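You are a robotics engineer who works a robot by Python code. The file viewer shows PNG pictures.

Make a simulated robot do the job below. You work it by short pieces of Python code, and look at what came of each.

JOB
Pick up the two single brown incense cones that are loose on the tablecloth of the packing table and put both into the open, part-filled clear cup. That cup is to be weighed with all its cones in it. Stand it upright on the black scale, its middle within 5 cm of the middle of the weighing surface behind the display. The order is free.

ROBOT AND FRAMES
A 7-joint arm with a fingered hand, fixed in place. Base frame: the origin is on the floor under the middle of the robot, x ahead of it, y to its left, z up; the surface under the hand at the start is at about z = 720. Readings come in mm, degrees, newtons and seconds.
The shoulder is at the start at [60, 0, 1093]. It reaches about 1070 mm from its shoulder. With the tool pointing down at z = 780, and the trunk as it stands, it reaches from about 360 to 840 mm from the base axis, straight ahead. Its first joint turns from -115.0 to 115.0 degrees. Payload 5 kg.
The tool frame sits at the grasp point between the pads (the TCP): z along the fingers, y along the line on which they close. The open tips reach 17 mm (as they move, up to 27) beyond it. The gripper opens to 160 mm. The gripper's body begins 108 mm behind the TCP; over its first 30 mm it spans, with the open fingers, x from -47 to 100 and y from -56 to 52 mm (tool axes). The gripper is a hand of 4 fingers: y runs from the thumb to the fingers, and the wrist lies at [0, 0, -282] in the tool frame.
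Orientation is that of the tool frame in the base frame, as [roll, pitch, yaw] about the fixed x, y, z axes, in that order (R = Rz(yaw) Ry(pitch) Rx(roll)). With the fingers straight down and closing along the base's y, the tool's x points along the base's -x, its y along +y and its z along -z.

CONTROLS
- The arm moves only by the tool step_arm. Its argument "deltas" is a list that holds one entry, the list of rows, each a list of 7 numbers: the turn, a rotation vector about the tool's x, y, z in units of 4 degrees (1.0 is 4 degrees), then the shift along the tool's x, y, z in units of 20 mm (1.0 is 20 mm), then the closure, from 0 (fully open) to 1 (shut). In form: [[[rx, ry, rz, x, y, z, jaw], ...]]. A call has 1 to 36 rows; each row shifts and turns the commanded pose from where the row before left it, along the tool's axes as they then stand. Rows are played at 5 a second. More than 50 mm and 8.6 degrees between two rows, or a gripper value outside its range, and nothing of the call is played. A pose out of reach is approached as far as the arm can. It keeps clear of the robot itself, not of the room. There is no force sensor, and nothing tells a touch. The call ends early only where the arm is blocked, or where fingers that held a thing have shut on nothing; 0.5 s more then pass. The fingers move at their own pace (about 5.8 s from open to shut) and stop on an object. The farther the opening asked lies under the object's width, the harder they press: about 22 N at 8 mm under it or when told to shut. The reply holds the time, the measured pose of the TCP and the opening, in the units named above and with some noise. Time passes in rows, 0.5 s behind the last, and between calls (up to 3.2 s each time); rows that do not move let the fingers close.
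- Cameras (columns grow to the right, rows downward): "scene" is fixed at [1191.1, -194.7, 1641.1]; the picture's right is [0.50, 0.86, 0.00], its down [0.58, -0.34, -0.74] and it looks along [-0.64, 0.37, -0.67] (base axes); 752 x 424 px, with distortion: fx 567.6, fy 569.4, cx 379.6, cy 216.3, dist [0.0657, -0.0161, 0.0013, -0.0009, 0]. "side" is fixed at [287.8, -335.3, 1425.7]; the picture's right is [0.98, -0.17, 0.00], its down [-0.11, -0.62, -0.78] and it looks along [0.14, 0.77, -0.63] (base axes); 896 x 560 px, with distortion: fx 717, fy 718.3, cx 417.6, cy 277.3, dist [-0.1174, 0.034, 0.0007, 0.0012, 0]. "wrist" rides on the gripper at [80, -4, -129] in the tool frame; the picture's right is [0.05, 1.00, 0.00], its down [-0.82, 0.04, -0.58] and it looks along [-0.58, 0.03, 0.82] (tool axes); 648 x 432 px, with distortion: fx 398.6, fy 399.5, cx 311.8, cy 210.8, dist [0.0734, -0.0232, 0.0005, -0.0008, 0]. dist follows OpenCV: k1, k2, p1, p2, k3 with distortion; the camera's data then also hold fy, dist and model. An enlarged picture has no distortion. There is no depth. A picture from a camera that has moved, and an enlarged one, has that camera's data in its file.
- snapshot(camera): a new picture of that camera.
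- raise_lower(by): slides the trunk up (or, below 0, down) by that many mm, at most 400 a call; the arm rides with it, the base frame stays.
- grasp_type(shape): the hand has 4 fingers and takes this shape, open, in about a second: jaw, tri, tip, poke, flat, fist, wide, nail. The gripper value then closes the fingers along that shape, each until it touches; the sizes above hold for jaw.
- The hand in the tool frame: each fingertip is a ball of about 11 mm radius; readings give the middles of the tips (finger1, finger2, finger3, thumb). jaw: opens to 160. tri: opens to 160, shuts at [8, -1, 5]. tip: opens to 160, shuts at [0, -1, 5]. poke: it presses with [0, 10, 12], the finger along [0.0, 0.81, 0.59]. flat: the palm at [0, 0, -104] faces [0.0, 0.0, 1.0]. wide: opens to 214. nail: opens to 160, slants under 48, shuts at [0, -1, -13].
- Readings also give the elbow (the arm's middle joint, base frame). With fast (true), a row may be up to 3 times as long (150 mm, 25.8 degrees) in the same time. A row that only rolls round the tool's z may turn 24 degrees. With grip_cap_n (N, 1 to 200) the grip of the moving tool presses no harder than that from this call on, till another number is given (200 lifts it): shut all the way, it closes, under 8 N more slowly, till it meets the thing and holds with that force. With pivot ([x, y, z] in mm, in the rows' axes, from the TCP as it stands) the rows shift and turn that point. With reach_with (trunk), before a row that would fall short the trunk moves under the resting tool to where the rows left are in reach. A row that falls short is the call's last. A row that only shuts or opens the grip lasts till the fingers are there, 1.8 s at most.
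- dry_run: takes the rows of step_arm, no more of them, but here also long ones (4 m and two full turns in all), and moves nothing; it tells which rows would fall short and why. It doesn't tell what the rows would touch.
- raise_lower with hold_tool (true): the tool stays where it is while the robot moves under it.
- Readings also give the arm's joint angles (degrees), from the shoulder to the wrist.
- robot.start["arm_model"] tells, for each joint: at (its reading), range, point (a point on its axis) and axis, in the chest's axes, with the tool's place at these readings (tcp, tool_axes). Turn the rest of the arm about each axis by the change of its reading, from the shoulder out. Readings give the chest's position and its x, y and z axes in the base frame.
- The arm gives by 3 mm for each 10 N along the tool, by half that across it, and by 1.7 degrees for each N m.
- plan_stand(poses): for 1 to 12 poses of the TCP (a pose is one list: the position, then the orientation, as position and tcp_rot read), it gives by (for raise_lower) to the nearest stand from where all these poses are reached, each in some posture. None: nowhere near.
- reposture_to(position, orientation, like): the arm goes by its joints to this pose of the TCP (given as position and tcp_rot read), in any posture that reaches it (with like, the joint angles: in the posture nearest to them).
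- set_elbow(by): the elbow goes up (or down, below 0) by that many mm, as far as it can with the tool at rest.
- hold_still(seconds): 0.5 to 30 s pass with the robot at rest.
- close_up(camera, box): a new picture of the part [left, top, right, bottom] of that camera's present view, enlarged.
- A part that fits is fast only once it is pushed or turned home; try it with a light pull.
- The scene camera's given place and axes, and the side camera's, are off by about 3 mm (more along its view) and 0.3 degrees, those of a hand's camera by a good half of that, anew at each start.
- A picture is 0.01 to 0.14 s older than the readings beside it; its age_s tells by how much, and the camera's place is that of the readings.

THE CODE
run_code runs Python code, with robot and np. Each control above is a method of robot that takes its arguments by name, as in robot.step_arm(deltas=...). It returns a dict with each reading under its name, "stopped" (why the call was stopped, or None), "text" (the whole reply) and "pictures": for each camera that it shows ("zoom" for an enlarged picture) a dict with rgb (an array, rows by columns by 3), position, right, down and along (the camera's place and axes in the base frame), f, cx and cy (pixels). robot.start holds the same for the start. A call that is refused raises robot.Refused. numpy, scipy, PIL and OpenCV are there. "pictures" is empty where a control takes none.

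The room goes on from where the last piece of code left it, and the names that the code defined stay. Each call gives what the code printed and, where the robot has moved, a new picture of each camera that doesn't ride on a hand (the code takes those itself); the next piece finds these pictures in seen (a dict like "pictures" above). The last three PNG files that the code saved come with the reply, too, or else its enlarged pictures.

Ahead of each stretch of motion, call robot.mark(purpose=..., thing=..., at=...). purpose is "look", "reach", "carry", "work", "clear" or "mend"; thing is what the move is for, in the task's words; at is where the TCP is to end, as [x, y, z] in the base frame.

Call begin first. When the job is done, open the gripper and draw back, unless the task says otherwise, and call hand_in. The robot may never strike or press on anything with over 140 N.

Request:
begin()

```text
The code runs in /workdir/runs/start0.
time_s: 0.0
position: [92.6, 460.3, 966.8]
tcp_rot: [-180.0, 0.0, -179.9]
finger_gap: 160.0
shape: jaw
fingertips: [[30.6, 90.5, 6.6], [-0.9, 90.2, 7.3], [-30.1, 89.6, 7.3], [0.2, -92.3, 3.9]]
joint angles: [-66.8, 14.1, 21.5, 115.1, -22.9, 60.7, -14.6]
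elbow: [96.8, 124.8, 1462.3]
trunk travel left (down, up): [-702.0, 288.0]
chest position: [-0.3, 0.2, 1092.7]
chest axes: [[1.0, 0.0004, 0.0], [-0.0004, 1.0, -0.0002], [0.0, 0.0002, 1.0]]
at 0 s; pictures: scene, side
```

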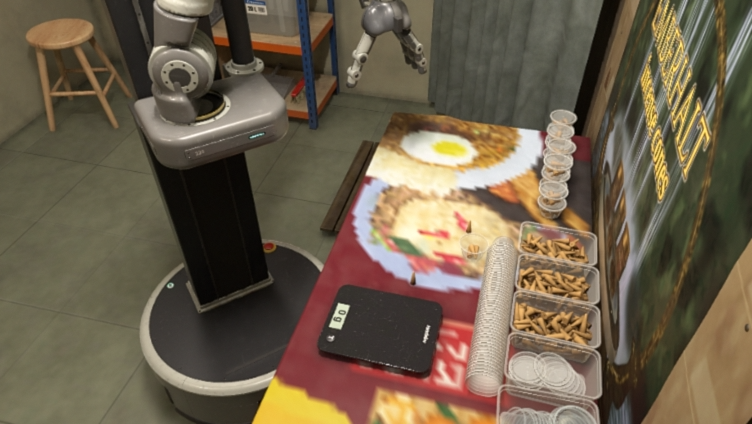

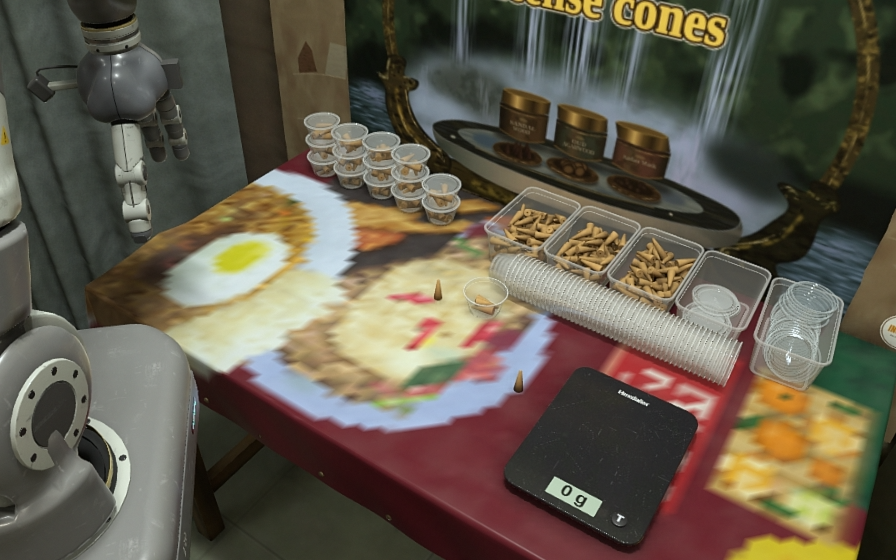

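```python
print(robot.start.keys())
for k,v in robot.start.items():
    if k not in('pictures',): print(k, v)
for c,p in robot.start['pictures'].items():
    print(c, {k:v for k,v in p.items() if k!='rgb'})
z1=robot.close_up(camera='side',box=[410,250,550,340])
z2=robot.close_up(camera='scene',box=[395,205,525,295])
z3=robot.close_up(camera='side',box=[480,350,720,560])
for z in (z1,z2,z3):
    print(z['text']); print({k:v for k,v in z['pictures']['zoom'].items() if k!='rgb'}, z['pictures']['zoom']['rgb'].shape)
```

```text
dict_keys(['stopped', 'text', 'time_s', 'position', 'tcp_rot', 'finger_gap', 'shape', 'fingertips', 'joint angles', 'elbow', 'trunk travel left (down, up)', 'chest position', 'chest axes', 'pictures', 'arm_model'])
stopped None
text time_s: 0.0
position: [92.6, 460.3, 966.8]
tcp_rot: [-180.0, 0.0, -179.9]
finger_gap: 160.0
shape: jaw
fingertips: [[30.6, 90.5, 6.6], [-0.9, 90.2, 7.3], [-30.1, 89.6, 7.3], [0.2, -92.3, 3.9]]
joint angles: [-66.8, 14.1, 21.5, 115.1, -22.9, 60.7, -14.6]
elbow: [96.8, 124.8, 1462.3]
trunk travel left (down, up): [-702.0, 288.0]
chest position: [-0.3, 0.2, 1092.7]
chest axes: [[1.0, 0.0004, 0.0], [-0.0004, 1.0, -0.0002], [0.0, 0.0002, 1.0]]
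time_s 0.0
position [92.6, 460.3, 966.8]
tcp_rot [-180.0, 0.0, -179.9]
finger_gap 160.0
shape jaw
fingertips [[30.6, 90.5, 6.6], [-0.9, 90.2, 7.3], [-30.1, 89.6, 7.3], [0.2, -92.3, 3.9]]
joint angles [-66.8, 14.1, 21.5, 115.1, -22.9, 60.7, -14.6]
elbow [96.8, 124.8, 1462.3]
trunk travel left (down, up) [-702.0, 288.0]
chest position [-0.3, 0.2, 1092.7]
chest axes [[1.0, 0.0004, 0.0], [-0.0004, 1.0, -0.0002], [0.0, 0.0002, 1.0]]
arm_model {'at': [-66.84, 14.12, 21.51, 115.08, -22.86, 60.74, -14.57], 'range': [[-112.0, 112.0], [-18.0, 155.0], [-147.0, 147.0], [2.0, 147.0], [-164.0, 164.0], [-164.0, 164.0], [-172.0, 172.0]], 'point': [[60.0, -0.2, -99.9], [60.0, -0.2, 0.1], [71.1, 25.8, 112.6], [97.8, 125.0, 366.3], [98.4, 248.3, 319.7], [91.9, 458.7, 154.9], [91.9, 458.7, 84.9]], 'axis': [[0.0, 0.0002, -1.0], [-0.9194, 0.3933, 0.0001], [0.0959, 0.224, 0.9699], [-0.9952, 0.0389, 0.0894], [-0.0246, 0.787, -0.6165], [-0.8382, 0.2176, -0.5001], [0.0, 0.0002, -1.0]], 'slides': [False, False, False, False, False, False, False], 'tcp': [91.9, 458.7, -126.8], 'tool_axes': [[-1.0, -0.0004, 0.0], [-0.0004, 1.0, 0.0002], [0.0, 0.0002, -1.0]]}
scene {'position': array([1191.1, -194.7, 1641.1]), 'right': array([0.5025, 0.8646, 0.    ]), 'down': array([ 0.5794, -0.3368, -0.7423]), 'along': array([-0.6417,  0.373 , -0.6701]), 'f': 567.6, 'cx': 379.6, 'cy': 216.3, 'fy': 569.4, 'dist': array([ 0.0657, -0.0161,  0.0013, -0.0009,  0.    ]), 'model': 'radial', 'age_s': 0.1}
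wrist {'position': array([  10.2,  454.1, 1095.6]), 'right': array([-0.0536,  0.9985,  0.0021]), 'down': array([0.8145, 0.0425, 0.5788]), 'along': array([ 0.5778,  0.0328, -0.8155]), 'f': 398.6, 'cx': 311.8, 'cy': 210.8, 'fy': 399.5, 'dist': array([ 0.0734, -0.0232,  0.0005, -0.0008,  0.    ]), 'model': 'radial', 'age_s': 0.117}
side {'position': array([ 287.8, -335.3, 1425.7]), 'right': array([ 0.9847, -0.1741,  0.    ]), 'down': array([-0.1095, -0.6192, -0.7776]), 'along': array([ 0.1354,  0.7657, -0.6288]), 'f': 717.0, 'cx': 417.6, 'cy': 277.3, 'fy': 718.3, 'dist': array([-0.1174,  0.034 ,  0.0007,  0.0012,  0.    ]), 'model': 'radial', 'age_s': 0.097}
6.24 times; it has an f, cx and cy of its own
{'position': array([ 287.8, -335.3, 1425.7]), 'right': array([ 0.9847, -0.1741,  0.    ]), 'down': array([-0.1095, -0.6192, -0.7776]), 'along': array([ 0.1354,  0.7657, -0.6288]), 'f': 4477.5, 'cx': 56.4, 'cy': 170.7, 'age_s': 0.097} (563, 896, 3)
4.70 times; it has an f, cx and cy of its own
{'position': array([1191.1, -194.7, 1641.1]), 'right': array([0.5025, 0.8646, 0.    ]), 'down': array([ 0.5794, -0.3368, -0.7423]), 'along': array([-0.6417,  0.373 , -0.6701]), 'f': 2666.8, 'cx': -0.6, 'cy': 52.6, 'age_s': 0.1} (421, 752, 3)
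2.56 times; it has an f, cx and cy of its own
{'position': array([ 287.8, -335.3, 1425.7]), 'right': array([ 0.9847, -0.1741,  0.    ]), 'down': array([-0.1095, -0.6192, -0.7776]), 'along': array([ 0.1354,  0.7657, -0.6288]), 'f': 1836.7, 'cx': -33.5, 'cy': -186.3, 'age_s': 0.097} (563, 896, 3)
at 0 s; pictures: 002_zoom.png, 003_zoom.png, 004_zoom.png
```

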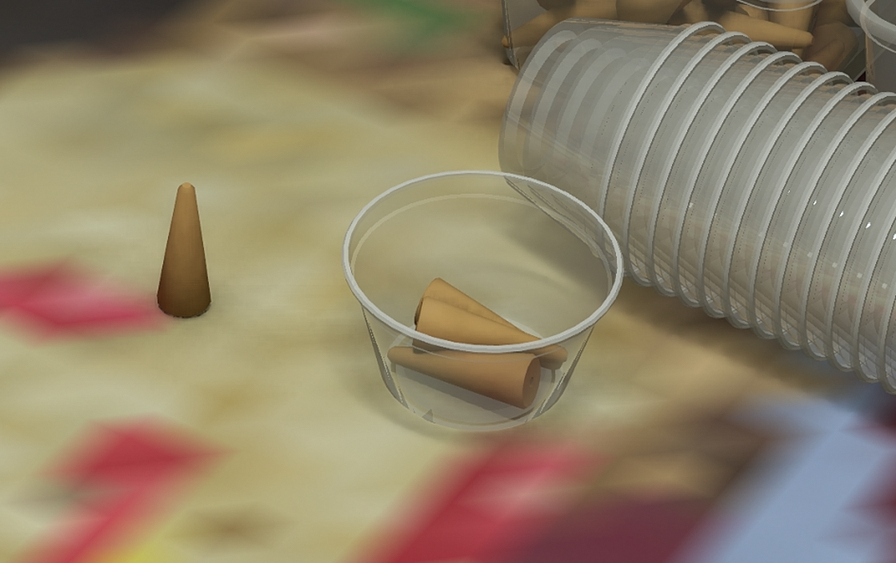

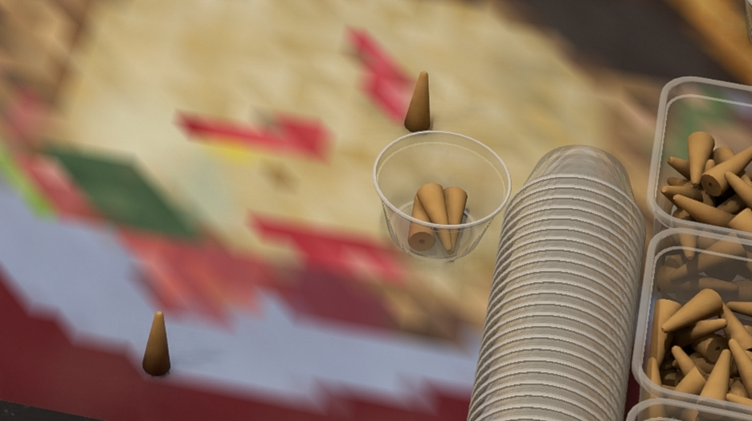

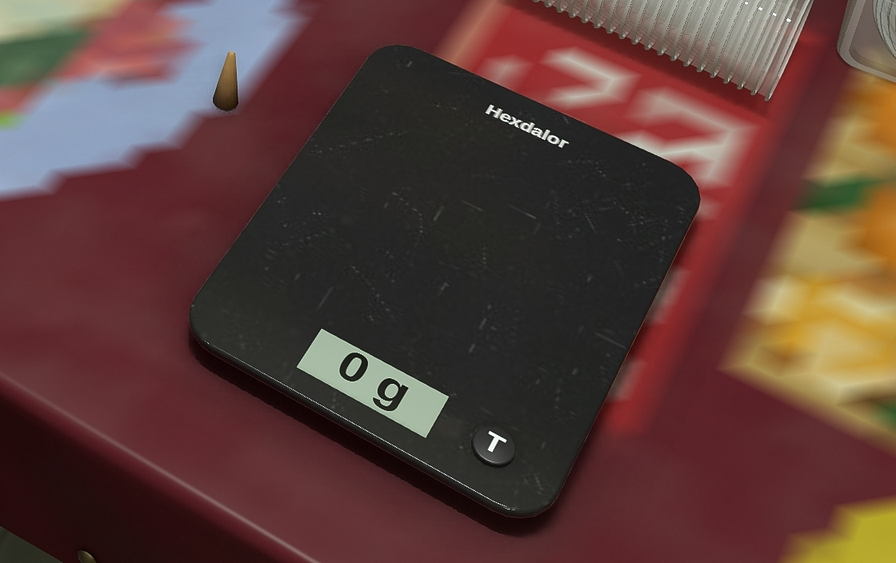

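```python
import cv2
from PIL import Image
from scipy.spatial.transform import Rotation as Rot
def ray(p,u,v):
    if 'dist' in p and p.get('dist') is not None:
        K=np.array([[p['f'],0,p['cx']],[0,p.get('fy',p['f']),p['cy']],[0,0,1]])
        x,y=cv2.undistortPoints(np.array([[[u,v]]],float),K,np.array(p['dist']))[0,0]
    else:
        x,y=(u-p['cx'])/p['f'],(v-p['cy'])/p['f']
    d=x*p['right']+y*p['down']+p['along']
    return np.array(p['position']),d/np.linalg.norm(d)
def proj(p,P):
    P=np.atleast_2d(P)-p['position']
    c=np.stack([P@p['right'],P@p['down'],P@p['along']],1)
    K=np.array([[p['f'],0,p['cx']],[0,p.get('fy',p['f']),p['cy']],[0,0,1]])
    d=np.array(p['dist']) if p.get('dist') is not None else np.zeros(5)
    return cv2.projectPoints(c,np.zeros(3),np.zeros(3),K,d)[0][:,0]
def tri(*obs):
    A=np.zeros((3,3));b=np.zeros(3);rs=[]
    for p,u,v in obs:
        o,d=ray(p,u,v);M=np.eye(3)-np.outer(d,d);A+=M;b+=M@o;rs.append((M,o))
    X=np.linalg.solve(A,b)
    return X.round(1),[round(float(np.linalg.norm(M@(X-o))),1) for M,o in rs]
def onz(p,u,v,z):
    o,d=ray(p,u,v);return (o+d*(z-o[2])/d[2]).round(1)
Z1,Z2,Z3=[z['pictures']['zoom'] for z in (z1,z2,z3)]
print('A tip',tri((Z1,186,184),(Z2,424,72)))
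print('A base',tri((Z1,184,301),(Z2,417,123)))
print('B tip',tri((Z3,232,53),(Z2,160,312)))
print('B base',tri((Z3,225.5,102),(Z2,156,365)))
print('cup rim',tri((Z1,483,261),(Z2,442,179)))
print('cup bottom',tri((Z1,478,380),(Z2,436,230)))
z4=robot.close_up(camera='scene',box=[305,270,485,390]);Z4=z4['pictures']['zoom']
z5=robot.close_up(camera='side',box=[10,50,270,260]);Z5=z5['pictures']['zoom']
z6=robot.close_up(camera='scene',box=[300,0,480,100]);Z6=z6['pictures']['zoom']
```

```text
A tip (array([461.3, 470.4, 756.2]), [0.5, 0.5])
A base (array([461.2, 470.4, 720.6]), [1.3, 1.3])
B tip (array([529.6, 272.1, 755.4]), [1.2, 1.2])
B base (array([529.4, 271.7, 719.7]), [1.2, 1.2])
cup rim (array([524.3, 433.6, 754.2]), [1.0, 1.0])
cup bottom (array([524.8, 433.8, 718.5]), [2.2, 2.2])
at 0 s; pictures: 005_zoom.png, 006_zoom.png, 007_zoom.png
```

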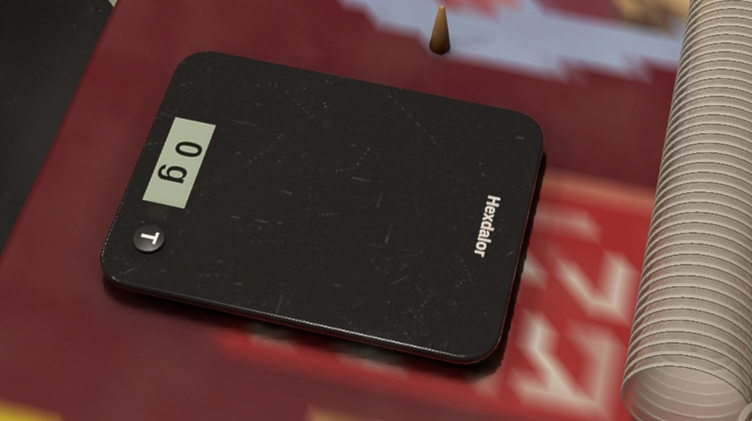

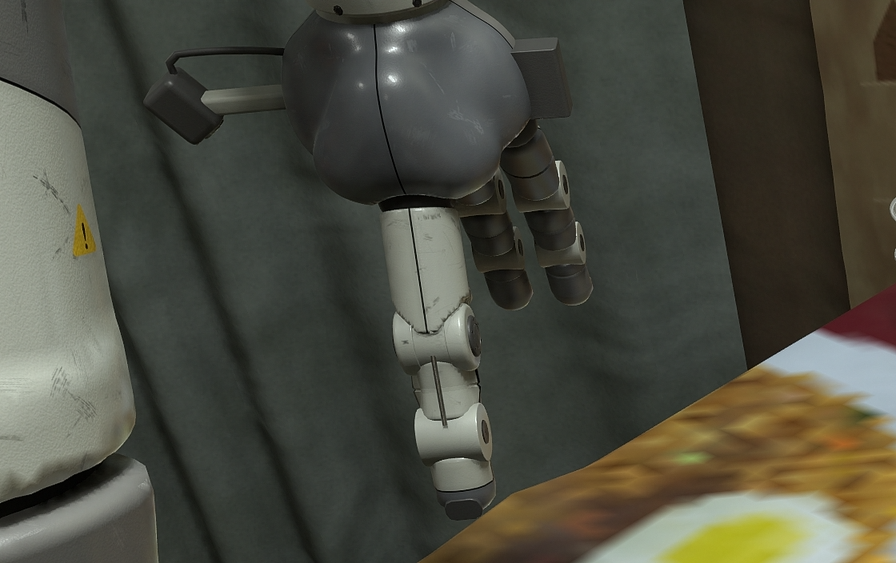

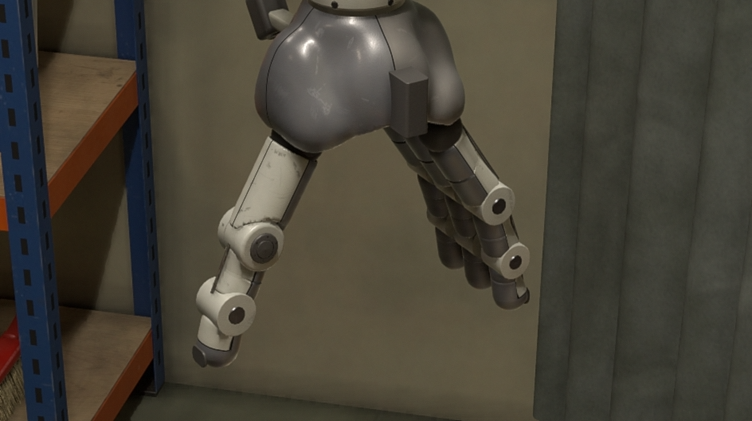

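```python
print('disp corners')
for a,b in [((321,329),(176,117)),((449,396),(216,125)),((426,438),(184,208)),((297,367),(142,200))]:
    pass
cs=[tri((Z3,321,329),(Z4,216,125)),tri((Z3,449,396),(Z4,184,208)),tri((Z3,426,438),(Z4,142,200)),tri((Z3,297,367),(Z4,176,117))]
print(cs)
print('T',tri((Z3,495,442),(Z4,150,237)))
zs=np.mean([c[0][2] for c in cs])
print([onz(Z3,u,v,zs) for u,v in [(385,35),(712,178),(540,528),(178,322)]])
print([onz(Z4,u,v,zs) for u,v in [(185,46),(549,114),(490,366),(92,278)]])
# cup rim
print('rim side',[onz(Z1,u,v,754.5) for u,v in [(343,255),(624,268),(480,171),(485,352)]])
print('rim scene',[onz(Z2,u,v,754.5) for u,v in [(373,175),(511,183),(436,131),(448,227)]])
print('cone A base', onz(Z1,157,301,720),onz(Z1,211,301,720))
S=robot.start['pictures']
def topview(p,z,x0=300,x1=850,y0=0,y1=700,s=1.5):
    xs=np.arange(x0,x1,1/s);ys=np.arange(y1,y0,-1/s)
    X,Y=np.meshgrid(xs,ys)
    P=np.stack([X.ravel(),Y.ravel(),np.full(X.size,z)],1)
    uv=proj(p,P).reshape(*X.shape,2).astype(np.float32)
    im=cv2.remap(np.ascontiguousarray(p['rgb']),uv[...,0],uv[...,1],cv2.INTER_CUBIC)
    for x in range(x0,x1,50):
        cv2.line(im,(int((x-x0)*s),0),(int((x-x0)*s),im.shape[0]),(0,255,255),1) if x%100==0 else None
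        cv2.putText(im,str(x),(int((x-x0)*s),12),0,0.4,(255,255,255))
    for y in range(y0,y1,100):
        cv2.line(im,(0,int((y1-y)*s)),(im.shape[1],int((y1-y)*s)),(0,255,255),1)
        cv2.putText(im,str(y),(0,int((y1-y)*s)),0,0.4,(255,255,255))
    return im
Image.fromarray(np.hstack([topview(S['side'],750),topview(S['scene'],750)])).save('top.png')
Image.fromarray(S['wrist']['rgb']).save('w0.png')
```

```text
disp corners
[(array([527.5, 120.5, 736.7]), [1.4, 1.4]), (array([570.3,  77.9, 737.4]), [1.3, 1.3]), (array([553.4,  60.7, 736.9]), [1.2, 1.2]), (array([510.9, 103.5, 736.8]), [1.3, 1.3])]
T (array([579.9,  52.4, 739.9]), [1.4, 1.4])
[array([618.2, 285.7, 737. ]), array([739.3, 168. , 737. ]), array([583.9,  12.7, 737. ]), array([466.1, 133.4, 737. ])]
[array([464.9, 133.9, 736.9]), array([615.8, 290.9, 737. ]), array([736.7, 169.6, 737. ]), array([585.4,  16. , 737. ])]
rim side [array([492.6, 439.6, 754.5]), array([555.8, 423.7, 754.5]), array([531.7, 464.3, 754.5]), array([516.7, 400.6, 754.5])]
rim scene [array([505.3, 408. , 754.5]), array([542.3, 461. , 754.5]), array([496.1, 451.9, 754.5]), array([550.5, 417.7, 754.5])]
cone A base [455.  470.4 720. ] [467.9 468.2 720. ]
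at 0 s; pictures: top.png, w0.png
```

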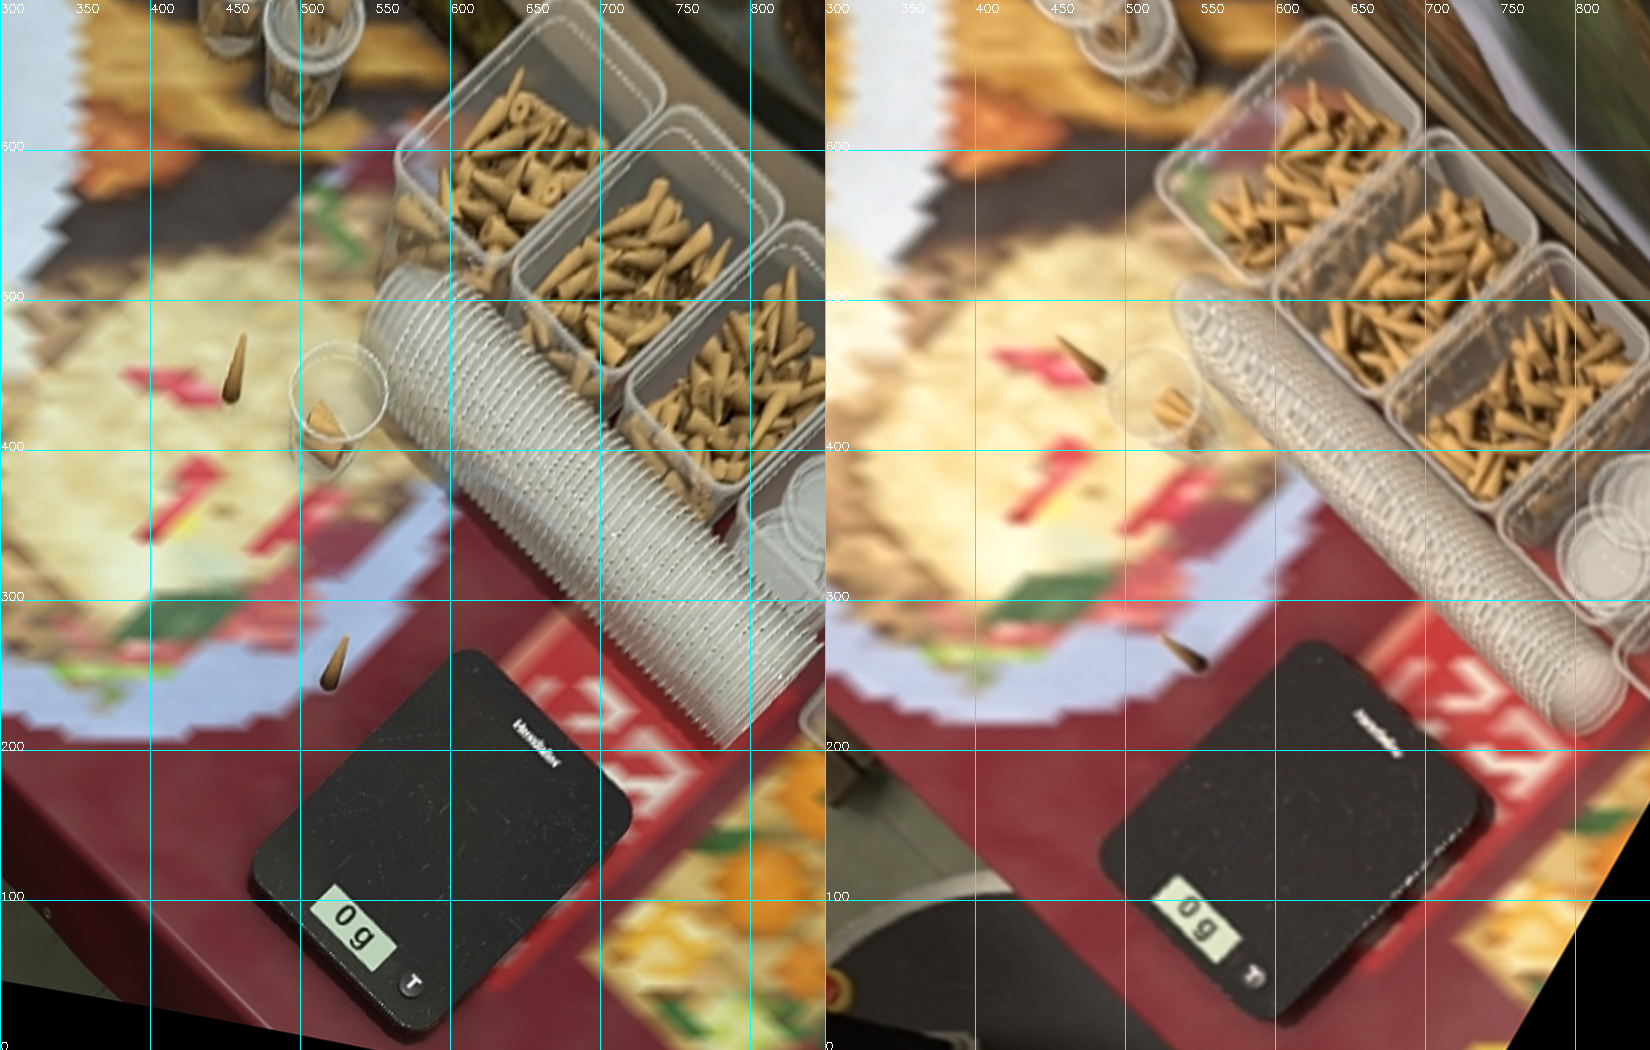

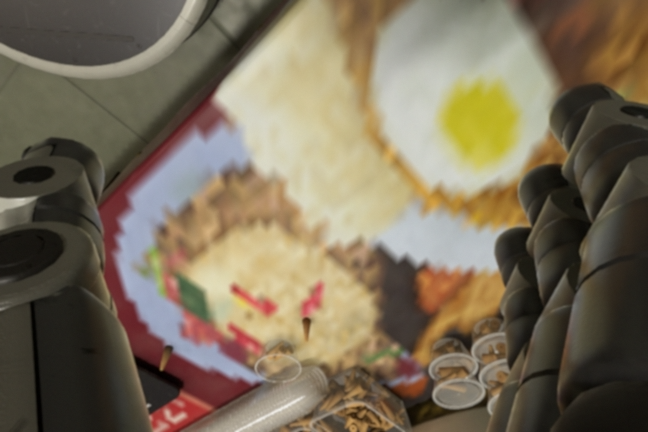

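```python
w=robot.close_up(camera='wrist',box=[150,290,345,420]);W0=w['pictures']['zoom']
z7=robot.close_up(camera='scene',box=[400,215,600,410]);Z7=z7['pictures']['zoom']
z8=robot.close_up(camera='side',box=[450,220,770,420]);Z8=z8['pictures']['zoom']
print(proj(W0,[[461.3,470.4,756.2],[461.2,470.4,720],[529.6,272.1,755.4],[529.4,271.7,719.7],[524.3,433.6,754.2]]))
```

```text
[[515.01091404 170.35056243]
 [515.95964914  98.38312543]
 [ 42.88946313 254.88837122]
 [ 65.67672254 183.57923335]
 [422.72366853 256.34592341]]
at 0 s; pictures: 008_zoom.png, 009_zoom.png, 010_zoom.png
```

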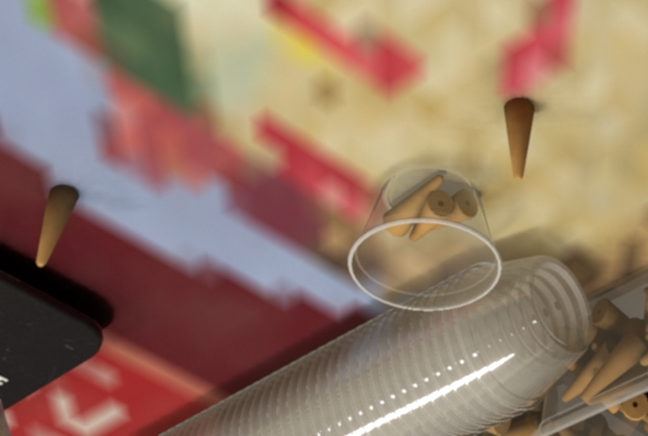

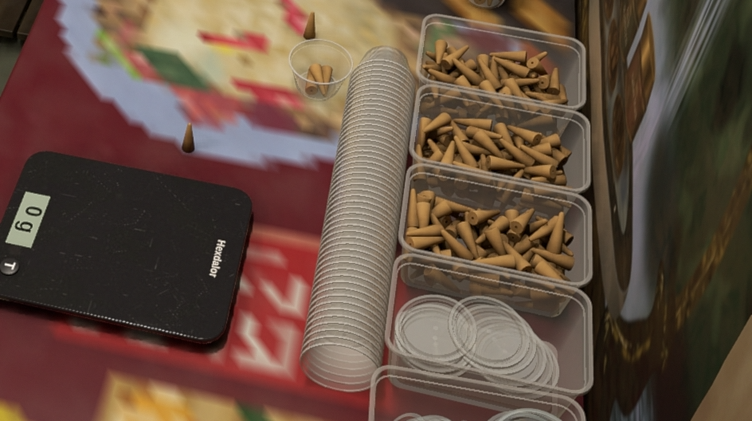

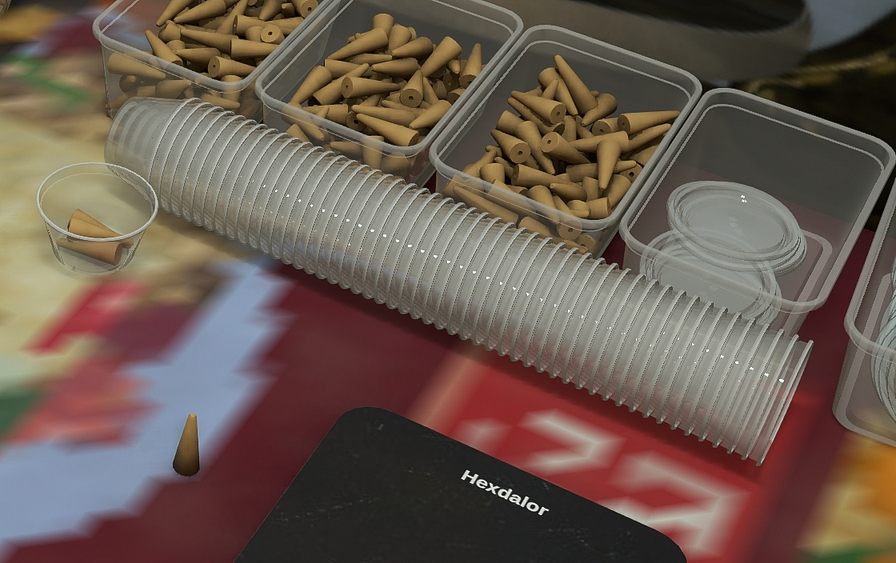

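```python
print('A tip',tri((Z1,186,186),(Z2,424,74),(W0,518.5,176)))
print('A base',tri((Z1,184,301),(Z2,417,123),(W0,519,107)))
print('B tip',tri((Z3,232,54),(Z2,160,314),(W0,41,264)))
print('B base',tri((Z3,225.5,102),(Z2,156,365),(W0,64,194)))
print('cup rim',tri((Z1,483,261),(Z2,442,179),(W0,424.5,264.5)))
# sleeve: tangent rays
from scipy.optimize import least_squares
obs=[(Z7,349,80),(Z7,331,180),(Z7,303,340),(Z7,414,90),(Z7,384,340),(Z8,172,215),(Z8,455,334),(Z8,740,456),(Z8,215,104),(Z8,500,220),(Z8,785,333)]
def res(q):
    a=np.array([q[0],450,q[2]]);d=np.array([np.cos(q[1]),np.sin(q[1]),0]);r=[]
    for p,u,v in obs:
        o,e=ray(p,u,v);n=np.cross(d,e);n/=np.linalg.norm(n);r.append(abs((o-a)@n)-q[3])
    return r
s=least_squares(res,[605,-0.78,752,32]);print(s.x,np.degrees(s.x[1]),np.round(s.fun,1))
n=np.array([-np.sin(s.x[1]),np.cos(s.x[1])]);print('cup-axis dist',(np.array([s.x[0],450])-[524.3,433.6])@n)

def Rdown(ydir):  # tool y points at this heading (deg) in the base frame
    a=np.radians(ydir);y=np.array([np.cos(a),np.sin(a),0]);z=np.array([0,0,-1.]);return np.stack([np.cross(y,z),y,z],1)
def Rof(r): return Rot.from_euler('xyz',r['tcp_rot'],degrees=True).as_matrix()
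def rows_from(p0,R0,poses):
    rows=[];p=np.array(p0,float);R=R0
    for q,Rq,g in poses:
        rv=Rot.from_matrix(R.T@Rq).as_rotvec(degrees=True)/4
        t=R.T@(np.array(q)-p)/20
        rows.append([float(v) for v in (*rv,*t,g)]);p=np.array(q,float);R=Rq
    return rows
def G(gap): return float(np.clip(1-gap/160,0,1))
def bez(P,n=400):
    P=np.array(P,float);t=np.linspace(0,1,n)[:,None];from math import comb
    k=len(P)-1
    return sum(comb(k,i)*(1-t)**(k-i)*t**i*P[i] for i in range(k+1))
def path(ctrl,R0,R1,n,g):
    C=bez(ctrl);L=np.r_[0,np.cumsum(np.linalg.norm(np.diff(C,axis=0),axis=1))]
    rv=Rot.from_matrix(R0.T@R1).as_rotvec();out=[]
    for i in range(1,n+1):
        s=0.5-0.5*np.cos(np.pi*i/n)
        out.append((np.array([np.interp(s*L[-1],L,C[:,k]) for k in range(3)]),R0@Rot.from_rotvec(rv*s).as_matrix(),g))
    return out
last=robot.start
p0=np.array(last['position']);R0=Rof(last)
rows=rows_from(p0,R0,path([p0,[400,470,930],[462,470,860],[462,470,795]],R0,Rdown(90),22,G(36)))
print(np.round(rows,2))
print(robot.dry_run(deltas=[rows])['text'])
def rpy(R): return list(Rot.from_matrix(R).as_euler('xyz',degrees=True))
print(robot.plan_stand(poses=[[461,470,740]+rpy(Rdown(90)),[524,434,775]+rpy(Rdown(110)),[529,272,740]+rpy(Rdown(110)),[524,434,745]+rpy(Rdown(115)),[524,434,745]+rpy(Rdown(150)),[612,162,765]+rpy(Rdown(115))])['text'])
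```

```text
A tip (array([462.1, 470.7, 756.4]), [1.4, 0.6, 2.0])
A base (array([461.9, 470.6, 721.9]), [2.3, 0.7, 2.1])
B tip (array([530.9, 271.2, 756.9]), [2.4, 0.7, 1.9])
B base (array([530.5, 271. , 722.1]), [2.6, 0.7, 2.0])
cup rim (array([525.1, 433.5, 755.7]), [2.1, 0.3, 2.0])
[597.37585162  -0.78860361 751.06445193  32.04017149] -45.183658335588575 [ 0.2  0.3 -0.2 -0.2  0.5  0.3 -0.5 -0.2  1.3 -0.6 -1. ]
cup-axis dist 63.39711710619534
[[-0.    0.    0.   -0.11  0.    0.01  0.78]
 [-0.    0.    0.   -0.33  0.01  0.04  0.78]
 [-0.    0.    0.   -0.54  0.02  0.07  0.78]
 [-0.    0.    0.   -0.74  0.02  0.1   0.78]
 [-0.    0.    0.   -0.92  0.03  0.13  0.78]
 [-0.    0.    0.   -1.09  0.03  0.17  0.78]
 [-0.    0.    0.   -1.23  0.04  0.2   0.78]
 [-0.    0.    0.   -1.34  0.04  0.25  0.78]
 [-0.    0.    0.   -1.43  0.04  0.3   0.78]
 [-0.    0.    0.   -1.48  0.04  0.35  0.78]
 [-0.    0.    0.   -1.5   0.04  0.41  0.78]
 [-0.    0.    0.   -1.47  0.04  0.48  0.78]
 [-0.    0.    0.   -1.41  0.03  0.56  0.78]
 [-0.    0.    0.   -1.31  0.03  0.64  0.78]
 [-0.    0.    0.   -1.16  0.02  0.72  0.78]
 [-0.    0.    0.   -0.95  0.02  0.8   0.78]
 [-0.    0.    0.   -0.7   0.01  0.84  0.78]
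 [-0.    0.    0.   -0.44  0.01  0.82  0.78]
 [-0.    0.    0.   -0.22  0.    0.71  0.78]
 [-0.    0.    0.   -0.08  0.    0.54  0.78]
 [-0.    0.    0.   -0.02  0.    0.33  0.78]
 [-0.    0.    0.   -0.    0.    0.11  0.78]]
every row is in reach
fingertips at the last pose, as now bent (base frame): [[431.0, 558.0, 788.0], [461.0, 558.0, 788.0], [491.0, 558.0, 788.0], [461.0, 376.0, 791.0]]
by: 0.0
at 0 s; pictures: scene, side
```

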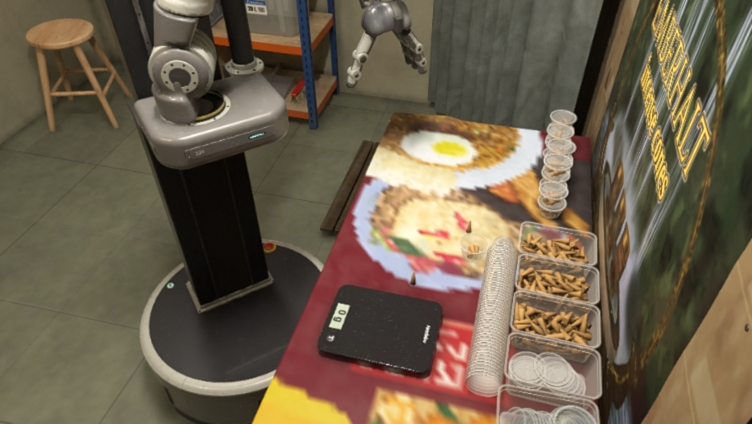

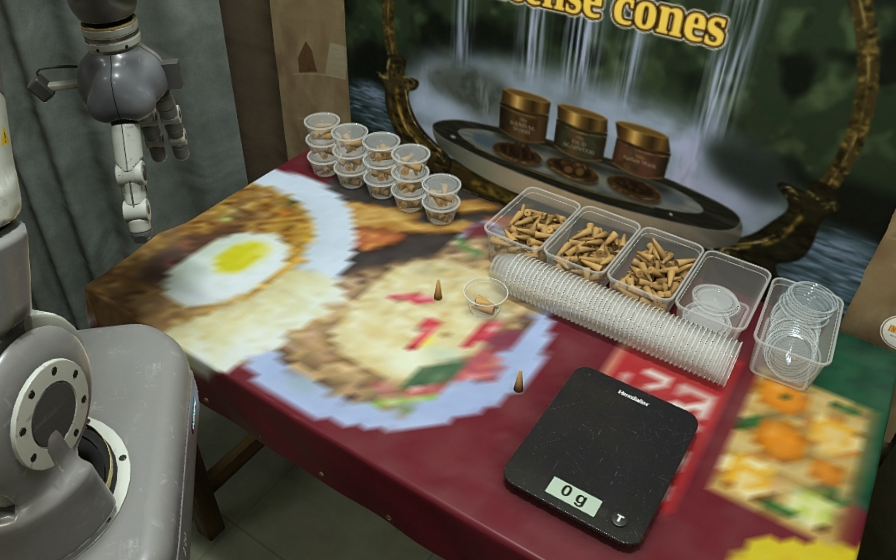

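```python
print('stack top',tri((S['side'],441,184),(S['scene'],553,188)), tri((S['side'],411,153),(S['scene'],558,160)))
print('tub corner',tri((S['side'],487,226),(S['scene'],523,223)))
robot.mark(purpose='reach',thing='first loose incense cone',at=[462,470,740])
last=robot.grasp_type(shape='tip');print(last['text'])
z=robot.close_up(camera='scene',box=[300,0,480,100])
```

```text
stack top (array([504.3, 670.4, 797.7]), [2.8, 2.8]) (array([461.6, 715.8, 834.8]), [2.0, 2.0])
tub corner (array([552.5, 542.6, 789.9]), [1.2, 1.2])
time_s: 0.9
position: [92.8, 460.3, 966.8]
tcp_rot: [-180.0, 0.0, -179.9]
finger_gap: 160.0
shape: tip
fingertips: [[30.1, 121.9, -11.9], [-0.9, 90.2, 7.3], [-30.9, 122.4, -11.7], [-0.1, -92.4, 4.1]]
joint angles: [-66.8, 14.1, 21.5, 115.1, -22.8, 60.7, -14.6]
elbow: [96.8, 124.8, 1462.3]
trunk travel left (down, up): [-702.0, 288.0]
chest position: [-0.3, 0.2, 1092.7]
chest axes: [[1.0, -0.0001, 0.0], [0.0001, 1.0, -0.0002], [0.0, 0.0002, 1.0]]
at 1 s; pictures: scene, side, 015_zoom.png
```

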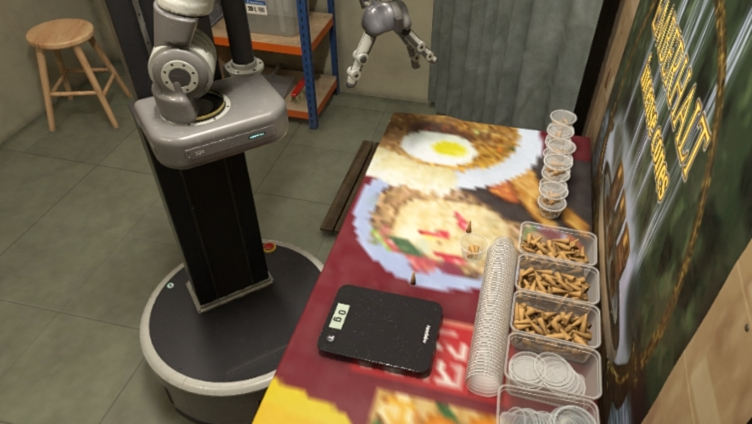

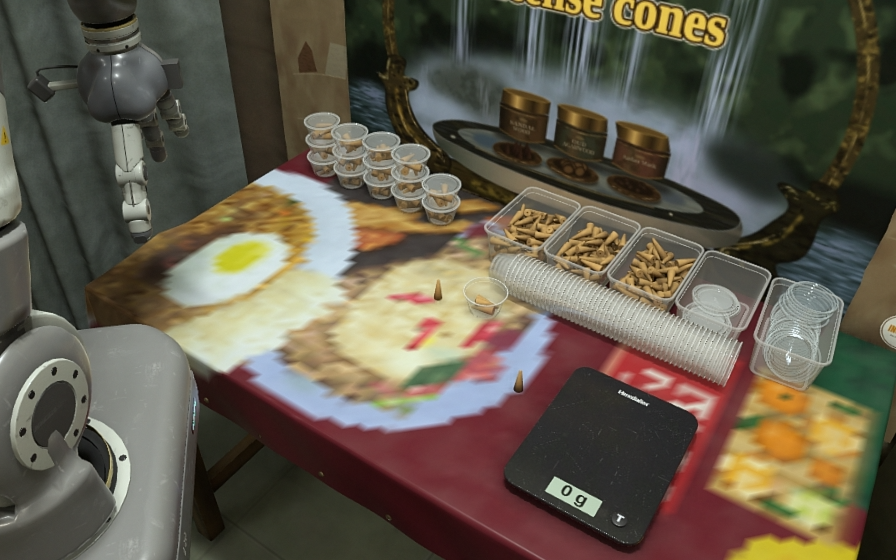

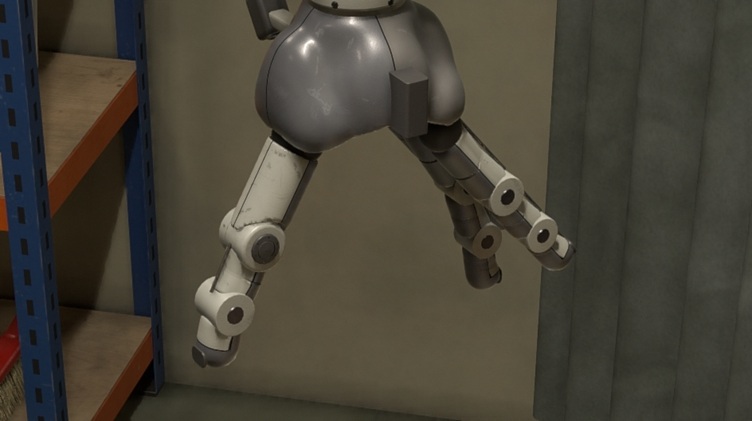

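```python
cmd=dict(p=np.array(last['position'],float),R=Rof(last))
def go(poses,**kw):
    global last
    rows=rows_from(cmd['p'],cmd['R'],poses)
    d=robot.dry_run(deltas=[rows])['text']
    if 'every row is in reach' not in d:
        print(d);return None
    last=robot.step_arm(deltas=[rows],**kw)
    cmd['p']=np.array(poses[-1][0],float);cmd['R']=poses[-1][1]
    print(last['text']);print('stopped',last['stopped'],'err',(np.array(last['position'])-cmd['p']).round(1),Rot.from_matrix(cmd['R'].T@Rof(last)).as_rotvec(degrees=True).round(2))
    return last
robot.mark(purpose='reach',thing='first loose incense cone',at=[462,470,741])
go(path([cmd['p'],[400,470,930],[462,470.5,860],[462,470.5,790]],cmd['R'],Rdown(100),22,G(32)))
w1=robot.snapshot(camera='wrist')['pictures']['wrist']
Image.fromarray(w1['rgb']).save('w1.png')
print(proj(w1,[[462,470.6,756.5],[462,470.6,721],[525,433.5,755.5]]))
```

```text
time_s: 5.6
position: [461.4, 469.0, 788.0]
tcp_rot: [-179.8, 0.3, -170.3]
finger_gap: 30.2
shape: tip
fingertips: [[29.9, 121.7, -12.5], [0.0, 26.5, 7.3], [-30.4, 124.3, -14.6], [-0.4, -27.5, 3.6]]
joint angles: [-41.2, 48.5, 11.8, 87.7, -26.7, 52.6, -55.4]
elbow: [291.6, 211.9, 1321.5]
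joints allow a turn about the tool's z of: [310.0, -130.0]
trunk travel left (down, up): [-702.0, 288.0]
chest position: [1.2, 1.3, 1093.1]
chest axes: [[1.0, 0.0, 0.0], [0.0, 1.0, -0.0002], [0.0, 0.0002, 1.0]]
stopped None err [-0.6 -1.5 -2. ] [ 0.2 -0.3  0.3]
[[318.0813546  149.80646679]
 [317.3082547  118.40767958]
 [221.76508589 240.59904991]]
at 6 s; pictures: scene, side, w1.png
```

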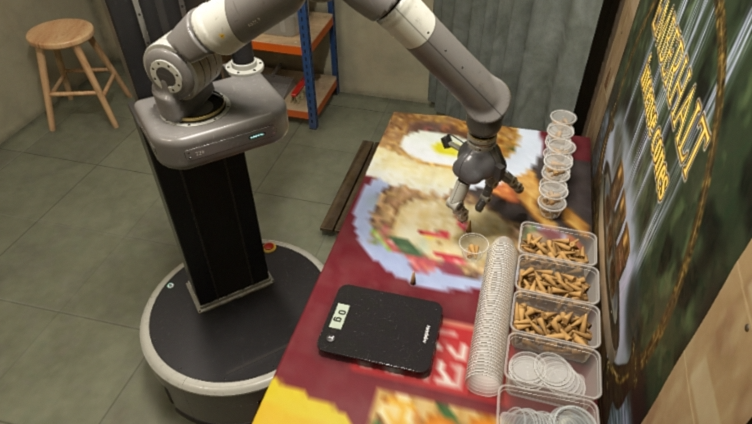

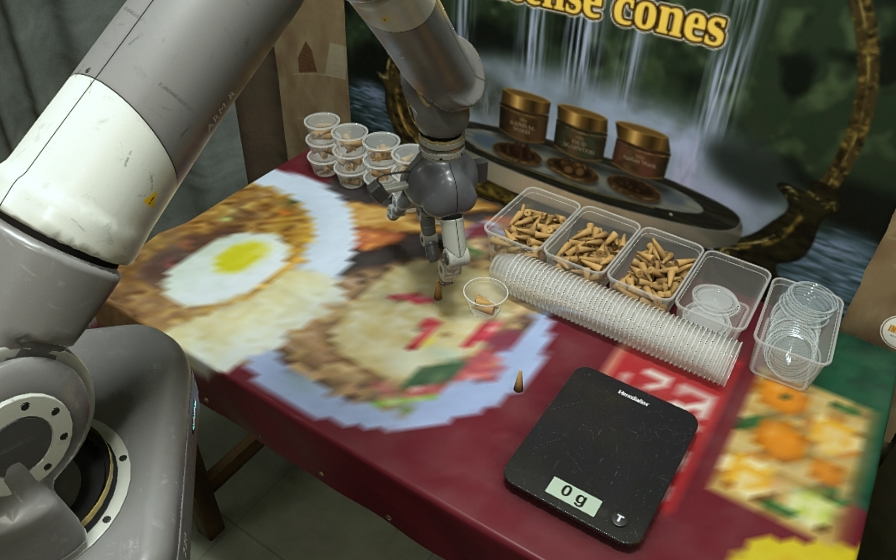

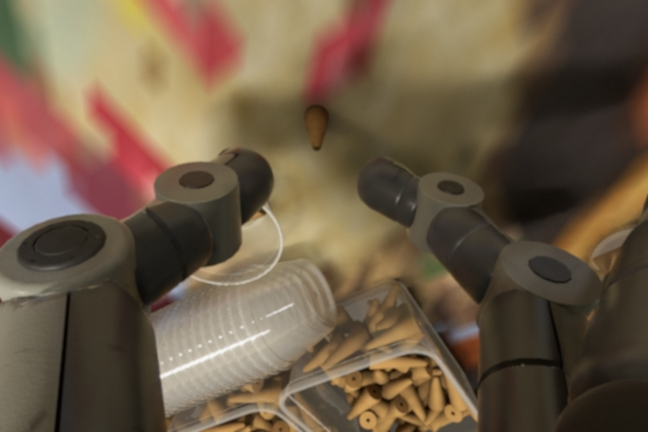

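```python
def tips(r): return np.array(r['position'])+np.array(r['fingertips'])@Rof(r).T
def overlay(p,name,pts=(),balls=(),circles=()):
    im=np.ascontiguousarray(p['rgb']).copy()
    for P in pts:
        u,v=proj(p,P)[0];cv2.drawMarker(im,(int(round(u)),int(round(v))),(0,255,255),cv2.MARKER_CROSS,9,1)
    for P in balls:
        u,v=proj(p,P)[0];r=11*p['f']/((P-p['position'])@p['along']);cv2.circle(im,(int(round(u)),int(round(v))),int(round(r)),(0,255,0),1)
    for c,r in circles:
        a=np.linspace(0,2*np.pi,40)
        for u,v in proj(p,np.array(c)+r*np.stack([np.cos(a),np.sin(a),0*a],1)): cv2.circle(im,(int(round(u)),int(round(v))),1,(255,0,255),-1)
    Image.fromarray(im).save(name)
T=tips(last);print(T.round(1))
W1=robot.close_up(camera='wrist',box=[195,85,435,245])['pictures']['zoom']
C1=robot.close_up(camera='scene',box=[410,180,540,265])['pictures']['zoom']
D1=robot.close_up(camera='side',box=[380,225,530,325])['pictures']['zoom']
for p,nm in((W1,'a.png'),(C1,'b.png'),(D1,'c.png')):
    overlay(p,nm,pts=[[462,470.6,756.5],[462,470.6,721]],balls=[T[1],T[3]],circles=[([462,470.6,721],6.5),([525,433.5,755.5],32)])
```

```text
[[411.4 584.  799.9]
 [457.  495.1 780.6]
 [470.3 596.7 802.3]
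 [466.4 442.  784.5]]
at 6 s; pictures: a.png, b.png, c.png
```

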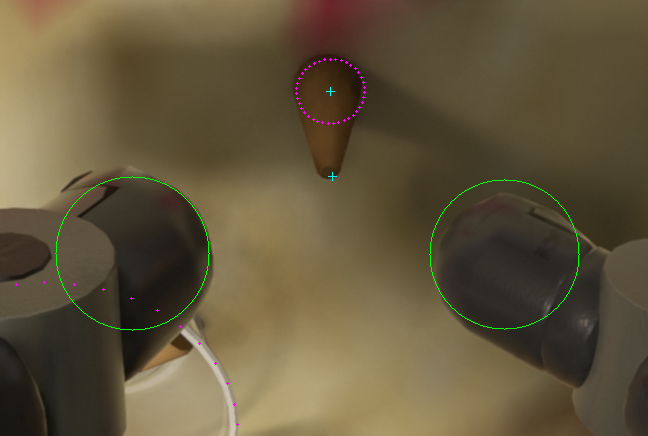

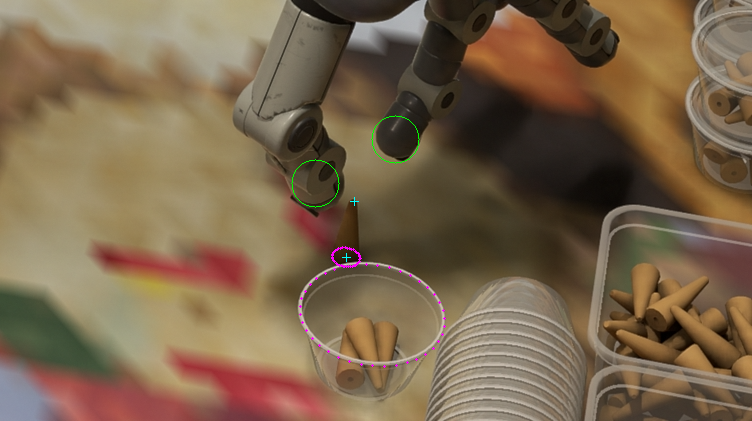

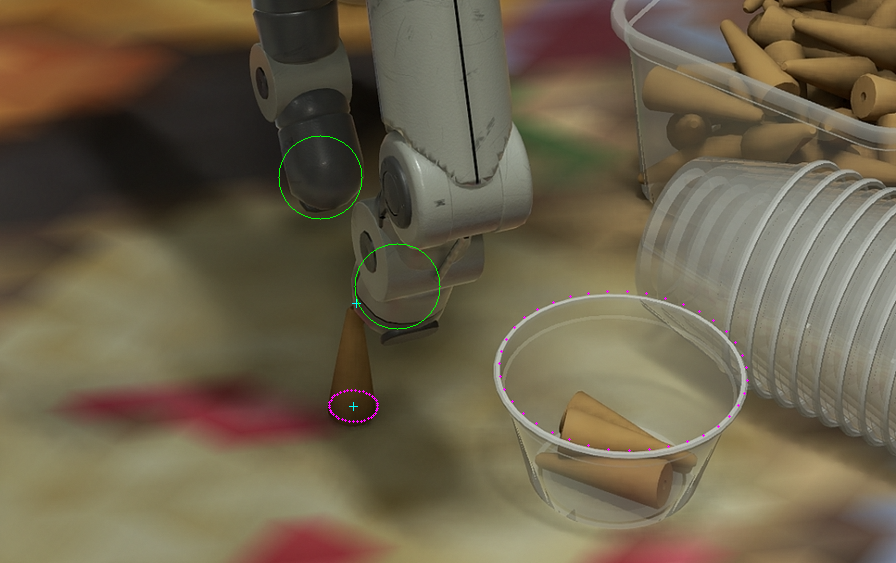

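```python
def sync():
    cmd['p']=np.array(last['position'],float);cmd['R']=Rof(last)
sync()
A=np.array([461.7,470.2,742.])
robot.mark(purpose='reach',thing='first loose incense cone',at=A.tolist())
P=path([cmd['p'],A],cmd['R'],Rdown(100),7,G(32))
P+=[(A,Rdown(100),1.0)]
go(P,grip_cap_n=5)
T=tips(last);print(T.round(1))
W=robot.close_up(camera='wrist',box=[195,105,435,265])['pictures']['zoom']
C=robot.close_up(camera='scene',box=[410,180,540,265])['pictures']['zoom']
D=robot.close_up(camera='side',box=[380,225,530,325])['pictures']['zoom']
```

```text
time_s: 9.0
position: [460.4, 470.0, 742.8]
tcp_rot: [179.8, -0.3, -169.8]
finger_gap: 3.0
shape: tip
fingertips: [[30.2, 112.6, -4.4], [-0.1, 12.4, 7.3], [-30.6, 114.1, -5.8], [-0.2, -15.2, 3.9]]
joint angles: [-41.3, 53.1, 11.7, 86.9, -26.4, 48.2, -54.0]
elbow: [302.7, 223.9, 1296.0]
joints allow a turn about the tool's z of: [300.0, -130.0]
trunk travel left (down, up): [-702.0, 288.0]
chest position: [1.3, 1.4, 1093.1]
chest axes: [[1.0, 0.0, -0.0001], [0.0, 1.0, -0.0003], [0.0001, 0.0003, 1.0]]
stopped None err [-1.3 -0.2  0.8] [-0.2  0.3 -0.2]
[[410.8 575.5 747.8]
 [458.3 482.2 735.5]
 [470.3 587.7 748.8]
 [463.3 455.1 738.8]]
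at 9 s; pictures: scene, side, 026_zoom.png, 027_zoom.png, 028_zoom.png
```

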